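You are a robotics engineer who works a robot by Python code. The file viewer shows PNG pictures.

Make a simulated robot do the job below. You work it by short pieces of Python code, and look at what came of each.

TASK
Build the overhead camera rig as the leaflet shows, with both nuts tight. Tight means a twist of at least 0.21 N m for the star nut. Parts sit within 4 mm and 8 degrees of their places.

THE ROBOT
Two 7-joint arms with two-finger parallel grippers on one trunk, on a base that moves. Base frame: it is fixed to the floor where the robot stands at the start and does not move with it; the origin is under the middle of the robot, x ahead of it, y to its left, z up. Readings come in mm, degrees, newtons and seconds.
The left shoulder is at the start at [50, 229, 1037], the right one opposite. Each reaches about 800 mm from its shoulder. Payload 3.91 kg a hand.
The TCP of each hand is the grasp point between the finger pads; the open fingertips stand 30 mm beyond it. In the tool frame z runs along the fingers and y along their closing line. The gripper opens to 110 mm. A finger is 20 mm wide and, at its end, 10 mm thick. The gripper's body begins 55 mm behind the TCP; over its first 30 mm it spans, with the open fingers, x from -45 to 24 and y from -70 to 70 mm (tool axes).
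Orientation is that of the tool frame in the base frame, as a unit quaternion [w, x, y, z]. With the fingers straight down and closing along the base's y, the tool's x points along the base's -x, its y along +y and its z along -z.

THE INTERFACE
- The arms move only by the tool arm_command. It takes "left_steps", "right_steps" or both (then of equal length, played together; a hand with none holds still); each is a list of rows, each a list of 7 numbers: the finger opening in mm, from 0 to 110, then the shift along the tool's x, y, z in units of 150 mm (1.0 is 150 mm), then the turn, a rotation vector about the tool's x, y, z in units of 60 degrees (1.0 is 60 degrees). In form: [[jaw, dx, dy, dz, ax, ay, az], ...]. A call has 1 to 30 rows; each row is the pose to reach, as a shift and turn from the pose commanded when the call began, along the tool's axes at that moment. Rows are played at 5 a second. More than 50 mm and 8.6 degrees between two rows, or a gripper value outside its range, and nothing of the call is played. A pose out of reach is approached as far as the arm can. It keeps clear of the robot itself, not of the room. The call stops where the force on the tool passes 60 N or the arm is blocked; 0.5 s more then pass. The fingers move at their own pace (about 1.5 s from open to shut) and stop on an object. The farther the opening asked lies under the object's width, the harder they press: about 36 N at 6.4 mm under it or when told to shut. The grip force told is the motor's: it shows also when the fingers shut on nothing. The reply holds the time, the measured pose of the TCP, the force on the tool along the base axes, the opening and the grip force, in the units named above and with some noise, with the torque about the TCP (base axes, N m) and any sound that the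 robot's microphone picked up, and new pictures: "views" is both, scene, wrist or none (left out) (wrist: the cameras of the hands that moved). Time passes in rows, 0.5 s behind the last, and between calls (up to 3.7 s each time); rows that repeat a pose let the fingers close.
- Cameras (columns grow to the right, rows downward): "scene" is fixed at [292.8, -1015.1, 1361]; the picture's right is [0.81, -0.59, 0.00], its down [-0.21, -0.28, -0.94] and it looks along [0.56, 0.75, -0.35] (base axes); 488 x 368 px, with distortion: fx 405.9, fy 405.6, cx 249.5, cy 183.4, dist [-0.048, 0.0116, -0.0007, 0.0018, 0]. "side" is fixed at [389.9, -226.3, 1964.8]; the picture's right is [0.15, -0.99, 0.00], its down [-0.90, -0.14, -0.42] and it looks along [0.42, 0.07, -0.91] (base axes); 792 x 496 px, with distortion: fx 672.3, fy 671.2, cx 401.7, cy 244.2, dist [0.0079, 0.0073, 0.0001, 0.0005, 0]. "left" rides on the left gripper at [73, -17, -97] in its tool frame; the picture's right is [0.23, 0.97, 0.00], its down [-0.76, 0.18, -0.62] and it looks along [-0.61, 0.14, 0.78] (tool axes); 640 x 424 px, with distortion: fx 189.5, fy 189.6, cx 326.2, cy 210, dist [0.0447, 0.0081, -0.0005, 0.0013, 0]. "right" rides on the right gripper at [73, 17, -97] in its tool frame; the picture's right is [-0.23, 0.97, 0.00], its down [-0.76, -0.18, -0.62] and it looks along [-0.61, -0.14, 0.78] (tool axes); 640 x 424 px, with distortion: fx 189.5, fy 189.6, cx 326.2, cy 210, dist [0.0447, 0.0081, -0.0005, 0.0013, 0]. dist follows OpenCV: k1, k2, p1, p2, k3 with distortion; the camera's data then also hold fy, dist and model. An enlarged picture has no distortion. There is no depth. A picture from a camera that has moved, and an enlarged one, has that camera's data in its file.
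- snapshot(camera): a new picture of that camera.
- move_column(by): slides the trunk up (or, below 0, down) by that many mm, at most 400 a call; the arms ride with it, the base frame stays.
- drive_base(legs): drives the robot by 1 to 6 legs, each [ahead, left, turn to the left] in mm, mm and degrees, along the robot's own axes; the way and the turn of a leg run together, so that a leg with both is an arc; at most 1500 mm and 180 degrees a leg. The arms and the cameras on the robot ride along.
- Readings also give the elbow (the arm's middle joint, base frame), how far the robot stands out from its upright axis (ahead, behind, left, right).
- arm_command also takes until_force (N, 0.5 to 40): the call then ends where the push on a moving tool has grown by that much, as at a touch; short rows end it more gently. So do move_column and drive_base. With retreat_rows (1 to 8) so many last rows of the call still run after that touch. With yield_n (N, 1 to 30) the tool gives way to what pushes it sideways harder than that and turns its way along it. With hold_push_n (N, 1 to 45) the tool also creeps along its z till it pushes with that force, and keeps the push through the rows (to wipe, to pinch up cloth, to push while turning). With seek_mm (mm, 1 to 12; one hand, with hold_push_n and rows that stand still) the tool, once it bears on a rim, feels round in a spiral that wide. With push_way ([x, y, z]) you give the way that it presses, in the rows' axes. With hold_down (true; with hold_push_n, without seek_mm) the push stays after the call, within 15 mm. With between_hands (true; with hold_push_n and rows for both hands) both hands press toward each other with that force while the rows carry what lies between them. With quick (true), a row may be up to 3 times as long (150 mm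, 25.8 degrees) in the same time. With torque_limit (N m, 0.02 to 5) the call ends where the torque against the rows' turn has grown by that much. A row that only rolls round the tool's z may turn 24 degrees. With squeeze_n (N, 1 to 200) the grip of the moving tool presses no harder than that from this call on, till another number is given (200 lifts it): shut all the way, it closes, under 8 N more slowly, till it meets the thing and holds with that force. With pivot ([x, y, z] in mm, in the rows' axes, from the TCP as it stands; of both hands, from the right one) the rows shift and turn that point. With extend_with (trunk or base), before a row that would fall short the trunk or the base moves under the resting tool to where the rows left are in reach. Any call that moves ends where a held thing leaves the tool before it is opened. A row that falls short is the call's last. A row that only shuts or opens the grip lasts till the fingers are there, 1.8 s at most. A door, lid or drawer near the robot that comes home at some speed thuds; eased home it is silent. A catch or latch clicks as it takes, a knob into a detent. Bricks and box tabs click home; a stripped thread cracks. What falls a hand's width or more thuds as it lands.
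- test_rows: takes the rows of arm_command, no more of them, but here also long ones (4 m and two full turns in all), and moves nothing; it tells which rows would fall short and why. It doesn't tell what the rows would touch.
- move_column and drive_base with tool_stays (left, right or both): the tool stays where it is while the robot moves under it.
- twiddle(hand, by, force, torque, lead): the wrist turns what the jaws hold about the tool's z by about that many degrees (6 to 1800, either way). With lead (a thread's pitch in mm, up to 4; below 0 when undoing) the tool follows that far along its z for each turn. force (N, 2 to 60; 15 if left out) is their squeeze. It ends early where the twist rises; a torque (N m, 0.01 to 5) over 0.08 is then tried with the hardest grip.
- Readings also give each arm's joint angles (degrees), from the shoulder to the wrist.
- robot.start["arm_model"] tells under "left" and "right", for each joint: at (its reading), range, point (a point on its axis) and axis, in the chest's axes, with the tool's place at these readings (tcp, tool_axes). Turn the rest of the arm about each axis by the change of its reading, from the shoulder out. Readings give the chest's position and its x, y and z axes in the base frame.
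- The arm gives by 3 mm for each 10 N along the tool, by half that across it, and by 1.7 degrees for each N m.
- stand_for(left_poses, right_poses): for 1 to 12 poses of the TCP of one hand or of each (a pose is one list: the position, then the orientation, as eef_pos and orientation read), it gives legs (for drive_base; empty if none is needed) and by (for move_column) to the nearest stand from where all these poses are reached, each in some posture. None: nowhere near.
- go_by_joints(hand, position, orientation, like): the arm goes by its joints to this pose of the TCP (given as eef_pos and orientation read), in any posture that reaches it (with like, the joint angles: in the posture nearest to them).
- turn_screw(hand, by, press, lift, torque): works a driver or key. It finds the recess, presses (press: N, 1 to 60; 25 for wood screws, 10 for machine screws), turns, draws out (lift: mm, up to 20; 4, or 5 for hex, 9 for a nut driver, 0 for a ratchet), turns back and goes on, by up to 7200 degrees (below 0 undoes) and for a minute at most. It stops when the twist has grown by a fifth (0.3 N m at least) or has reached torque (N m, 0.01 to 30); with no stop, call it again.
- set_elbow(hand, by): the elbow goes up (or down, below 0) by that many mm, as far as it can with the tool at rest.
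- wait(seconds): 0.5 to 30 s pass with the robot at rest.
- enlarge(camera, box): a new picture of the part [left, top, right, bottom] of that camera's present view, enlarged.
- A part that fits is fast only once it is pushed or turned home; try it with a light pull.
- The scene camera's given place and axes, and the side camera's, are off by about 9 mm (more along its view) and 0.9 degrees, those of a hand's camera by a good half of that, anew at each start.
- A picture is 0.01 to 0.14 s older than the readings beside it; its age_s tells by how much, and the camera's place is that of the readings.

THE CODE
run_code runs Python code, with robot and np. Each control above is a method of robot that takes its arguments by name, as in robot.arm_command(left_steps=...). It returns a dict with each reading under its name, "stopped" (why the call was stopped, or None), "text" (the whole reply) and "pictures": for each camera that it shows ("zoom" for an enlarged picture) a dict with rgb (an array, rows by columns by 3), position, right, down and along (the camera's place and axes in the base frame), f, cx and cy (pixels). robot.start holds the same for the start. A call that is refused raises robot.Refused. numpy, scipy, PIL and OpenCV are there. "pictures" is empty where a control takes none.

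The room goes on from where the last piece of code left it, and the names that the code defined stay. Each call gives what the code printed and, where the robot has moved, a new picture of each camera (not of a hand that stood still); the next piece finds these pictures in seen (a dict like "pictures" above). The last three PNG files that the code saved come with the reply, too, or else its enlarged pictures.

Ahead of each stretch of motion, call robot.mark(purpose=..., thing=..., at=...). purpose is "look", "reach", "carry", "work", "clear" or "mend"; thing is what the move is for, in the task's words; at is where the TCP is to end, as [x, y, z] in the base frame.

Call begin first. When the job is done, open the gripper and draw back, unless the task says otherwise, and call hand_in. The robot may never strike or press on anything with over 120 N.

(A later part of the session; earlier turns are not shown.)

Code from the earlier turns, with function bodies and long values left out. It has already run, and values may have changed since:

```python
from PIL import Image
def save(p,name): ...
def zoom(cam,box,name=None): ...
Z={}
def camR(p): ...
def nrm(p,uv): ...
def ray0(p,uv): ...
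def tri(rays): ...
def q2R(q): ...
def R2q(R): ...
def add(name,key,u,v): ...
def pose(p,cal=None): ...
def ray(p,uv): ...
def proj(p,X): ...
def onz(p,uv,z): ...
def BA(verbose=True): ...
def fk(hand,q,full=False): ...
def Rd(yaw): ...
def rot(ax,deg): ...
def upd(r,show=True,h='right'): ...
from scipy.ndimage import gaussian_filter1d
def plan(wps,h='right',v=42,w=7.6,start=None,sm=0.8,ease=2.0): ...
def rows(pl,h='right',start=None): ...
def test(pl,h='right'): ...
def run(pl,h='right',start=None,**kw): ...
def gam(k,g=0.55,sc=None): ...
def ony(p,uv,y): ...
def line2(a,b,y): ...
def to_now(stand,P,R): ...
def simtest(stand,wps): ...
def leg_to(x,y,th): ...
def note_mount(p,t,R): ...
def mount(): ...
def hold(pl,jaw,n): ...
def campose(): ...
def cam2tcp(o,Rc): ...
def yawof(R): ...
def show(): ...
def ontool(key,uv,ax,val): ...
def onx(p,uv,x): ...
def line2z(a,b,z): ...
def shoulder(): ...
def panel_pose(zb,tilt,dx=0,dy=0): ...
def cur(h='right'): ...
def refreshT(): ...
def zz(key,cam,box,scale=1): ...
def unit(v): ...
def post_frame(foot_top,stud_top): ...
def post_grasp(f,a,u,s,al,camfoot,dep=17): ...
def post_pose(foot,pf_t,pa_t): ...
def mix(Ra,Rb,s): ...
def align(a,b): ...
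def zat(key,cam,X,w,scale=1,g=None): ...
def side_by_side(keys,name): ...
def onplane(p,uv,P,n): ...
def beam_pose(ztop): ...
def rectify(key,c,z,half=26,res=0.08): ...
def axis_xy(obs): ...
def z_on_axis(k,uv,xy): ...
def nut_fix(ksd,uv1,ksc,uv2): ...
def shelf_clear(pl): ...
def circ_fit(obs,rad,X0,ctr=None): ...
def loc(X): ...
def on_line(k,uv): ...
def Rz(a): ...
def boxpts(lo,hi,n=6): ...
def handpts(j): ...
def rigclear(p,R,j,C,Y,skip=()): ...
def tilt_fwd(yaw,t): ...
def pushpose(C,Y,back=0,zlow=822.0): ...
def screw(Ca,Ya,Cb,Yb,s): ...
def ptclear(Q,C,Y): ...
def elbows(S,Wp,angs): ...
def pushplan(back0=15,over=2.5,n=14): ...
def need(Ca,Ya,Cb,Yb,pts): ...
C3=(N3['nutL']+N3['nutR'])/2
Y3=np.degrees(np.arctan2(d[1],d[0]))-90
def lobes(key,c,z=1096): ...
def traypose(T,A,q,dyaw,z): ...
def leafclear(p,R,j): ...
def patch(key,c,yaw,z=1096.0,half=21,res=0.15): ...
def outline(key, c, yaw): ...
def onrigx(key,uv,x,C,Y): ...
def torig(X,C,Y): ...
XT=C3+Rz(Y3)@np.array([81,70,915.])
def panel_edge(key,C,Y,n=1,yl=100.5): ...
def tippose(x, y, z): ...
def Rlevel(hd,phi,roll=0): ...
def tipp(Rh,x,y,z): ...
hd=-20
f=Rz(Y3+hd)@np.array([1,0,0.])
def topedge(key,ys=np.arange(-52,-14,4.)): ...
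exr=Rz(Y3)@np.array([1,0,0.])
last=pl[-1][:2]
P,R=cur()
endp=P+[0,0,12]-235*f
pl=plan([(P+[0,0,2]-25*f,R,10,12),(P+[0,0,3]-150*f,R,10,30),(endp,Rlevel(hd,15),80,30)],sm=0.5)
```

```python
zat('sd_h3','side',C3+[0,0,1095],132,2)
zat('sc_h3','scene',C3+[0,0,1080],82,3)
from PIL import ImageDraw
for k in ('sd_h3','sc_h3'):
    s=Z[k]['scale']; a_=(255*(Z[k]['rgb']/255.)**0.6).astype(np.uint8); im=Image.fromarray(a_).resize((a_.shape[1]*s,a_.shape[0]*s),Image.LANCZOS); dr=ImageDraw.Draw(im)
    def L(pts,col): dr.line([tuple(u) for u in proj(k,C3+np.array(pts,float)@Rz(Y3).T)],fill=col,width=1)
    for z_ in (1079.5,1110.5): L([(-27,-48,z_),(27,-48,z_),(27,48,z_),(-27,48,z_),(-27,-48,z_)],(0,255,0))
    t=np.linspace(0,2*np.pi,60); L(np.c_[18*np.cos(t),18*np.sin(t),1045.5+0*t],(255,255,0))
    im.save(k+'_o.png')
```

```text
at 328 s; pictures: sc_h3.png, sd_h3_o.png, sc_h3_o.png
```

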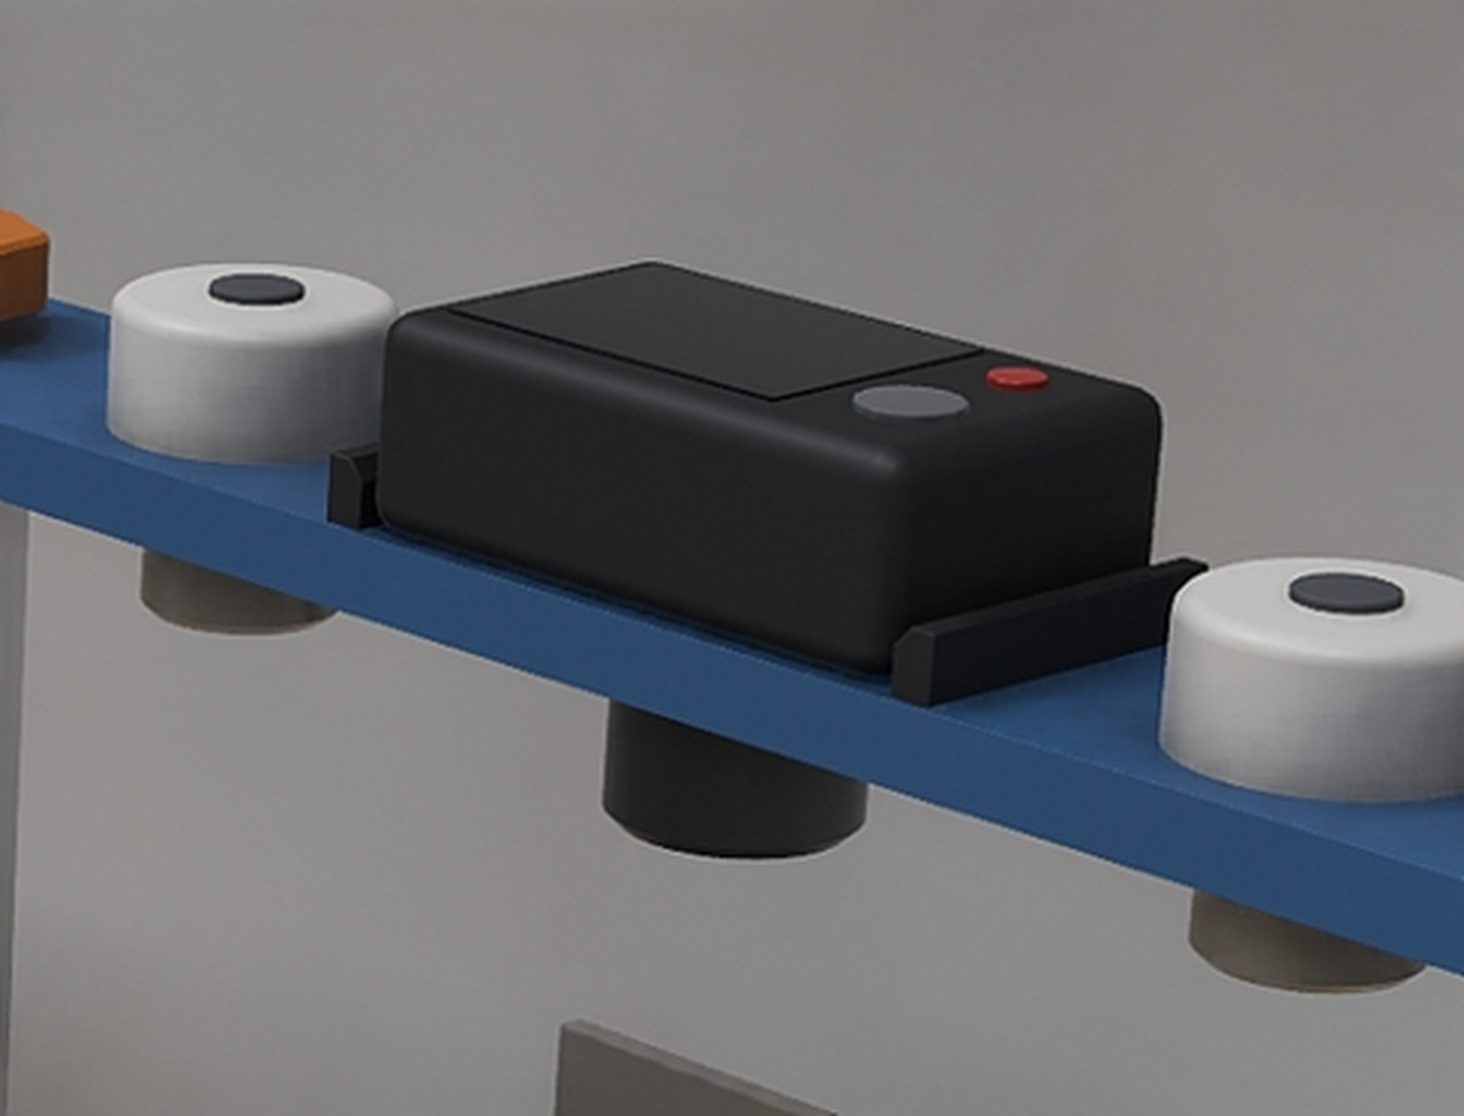

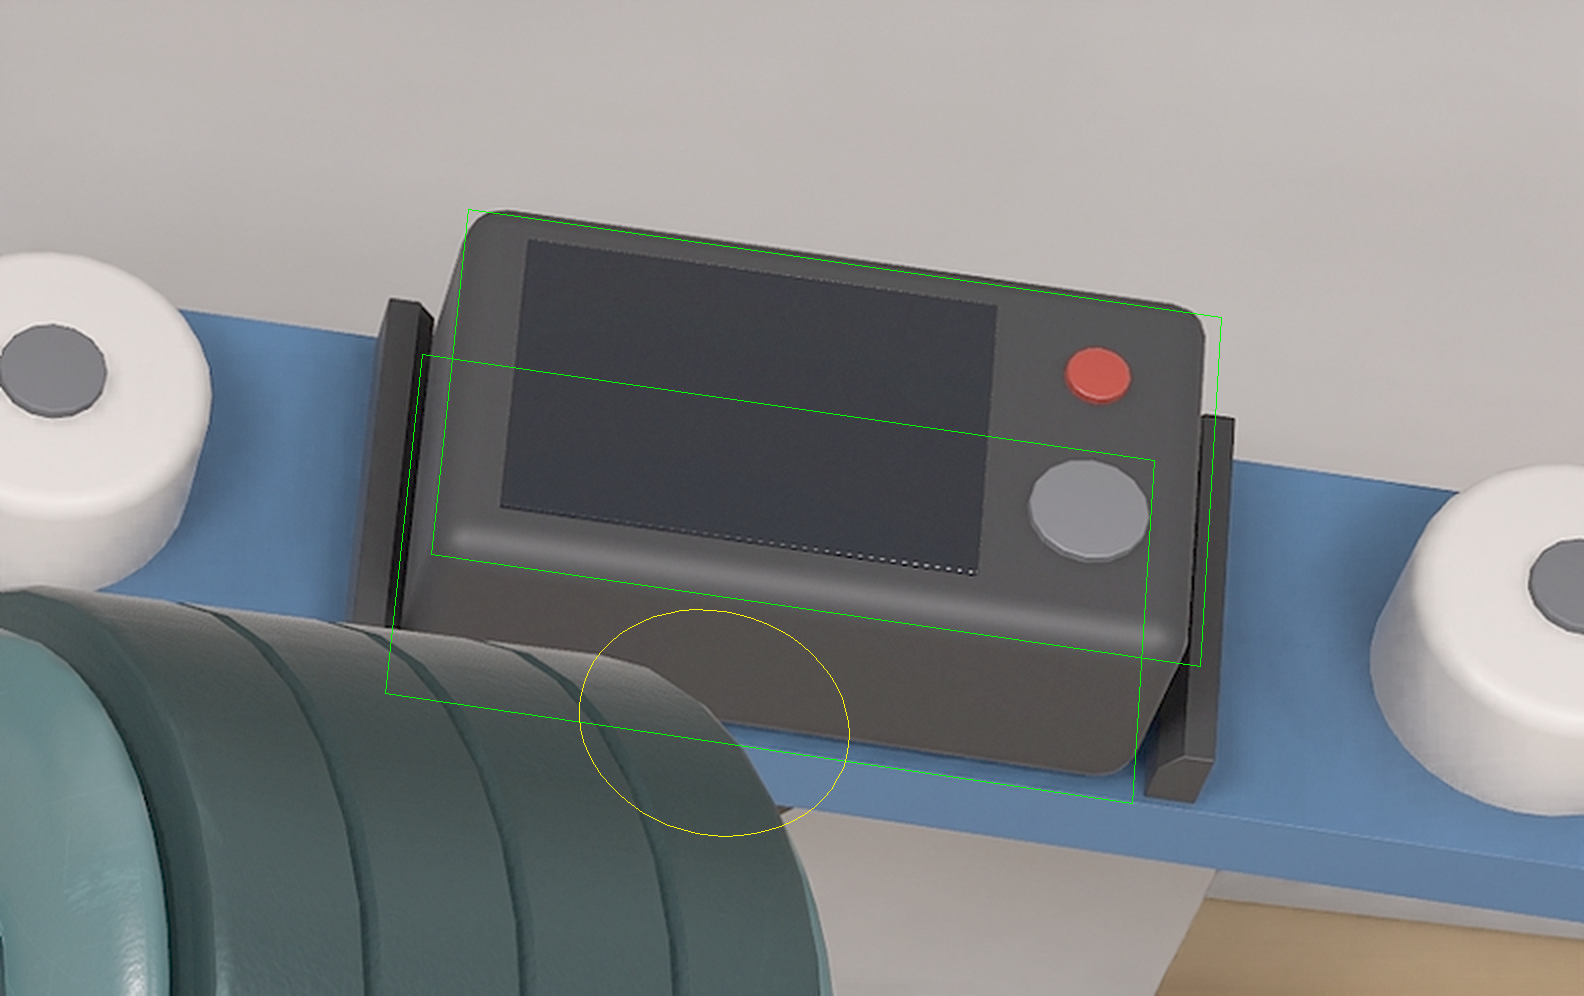

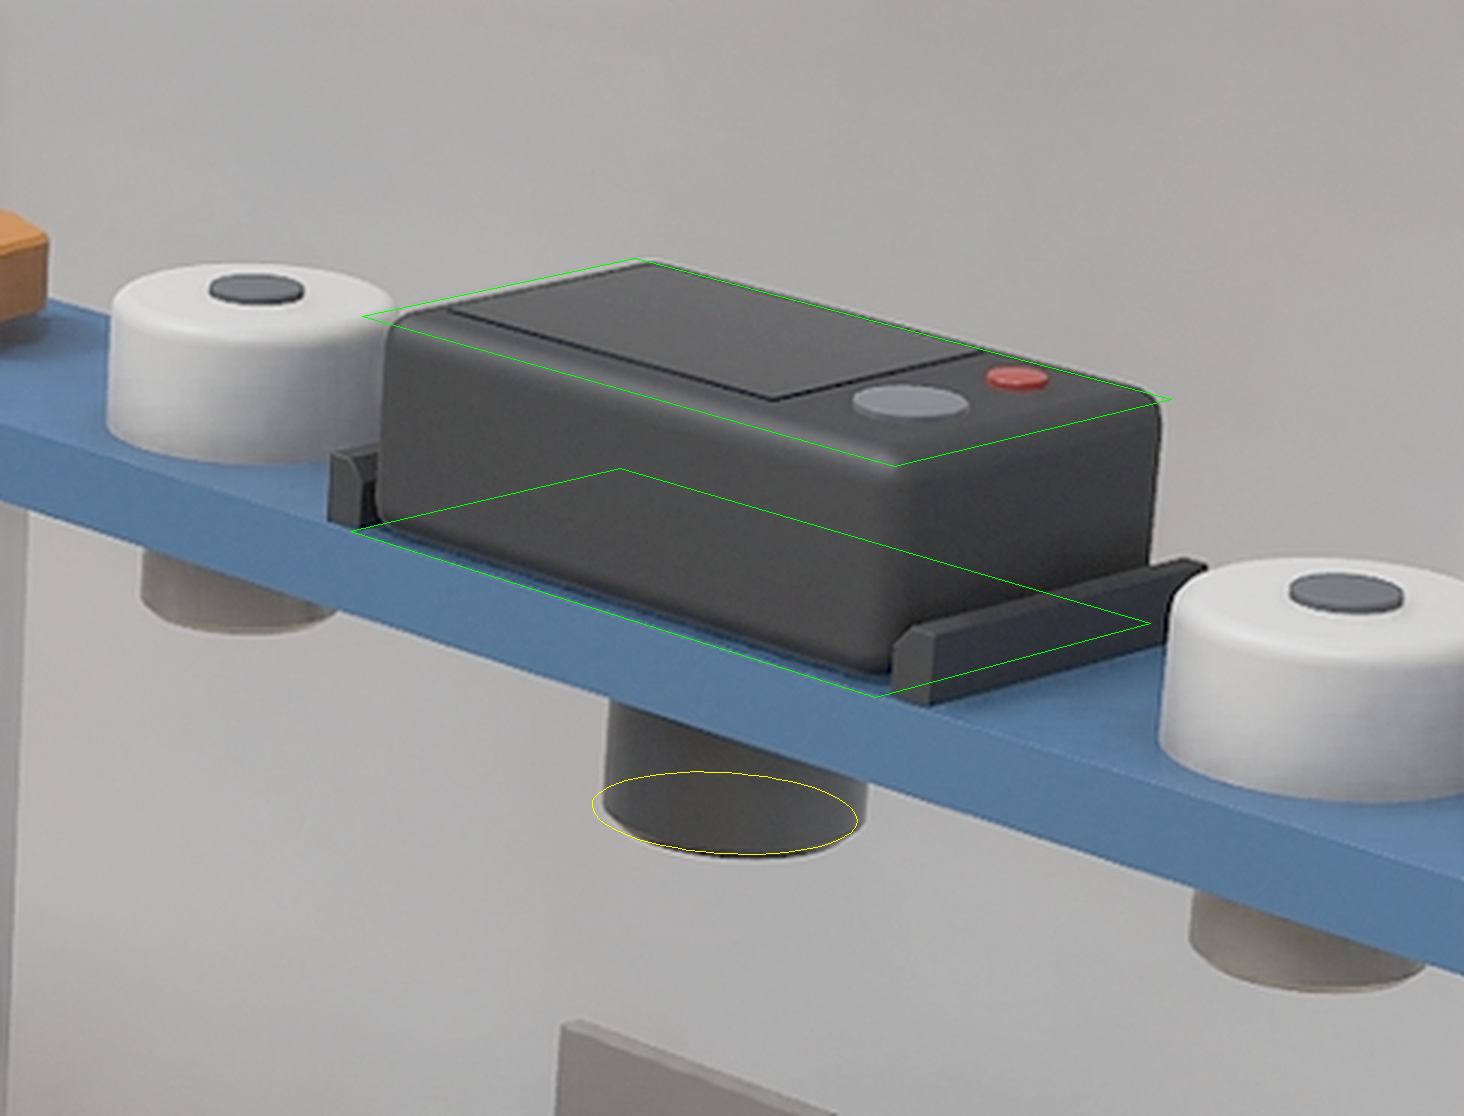

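Request:
hand_in()

```text
Handed in.
```

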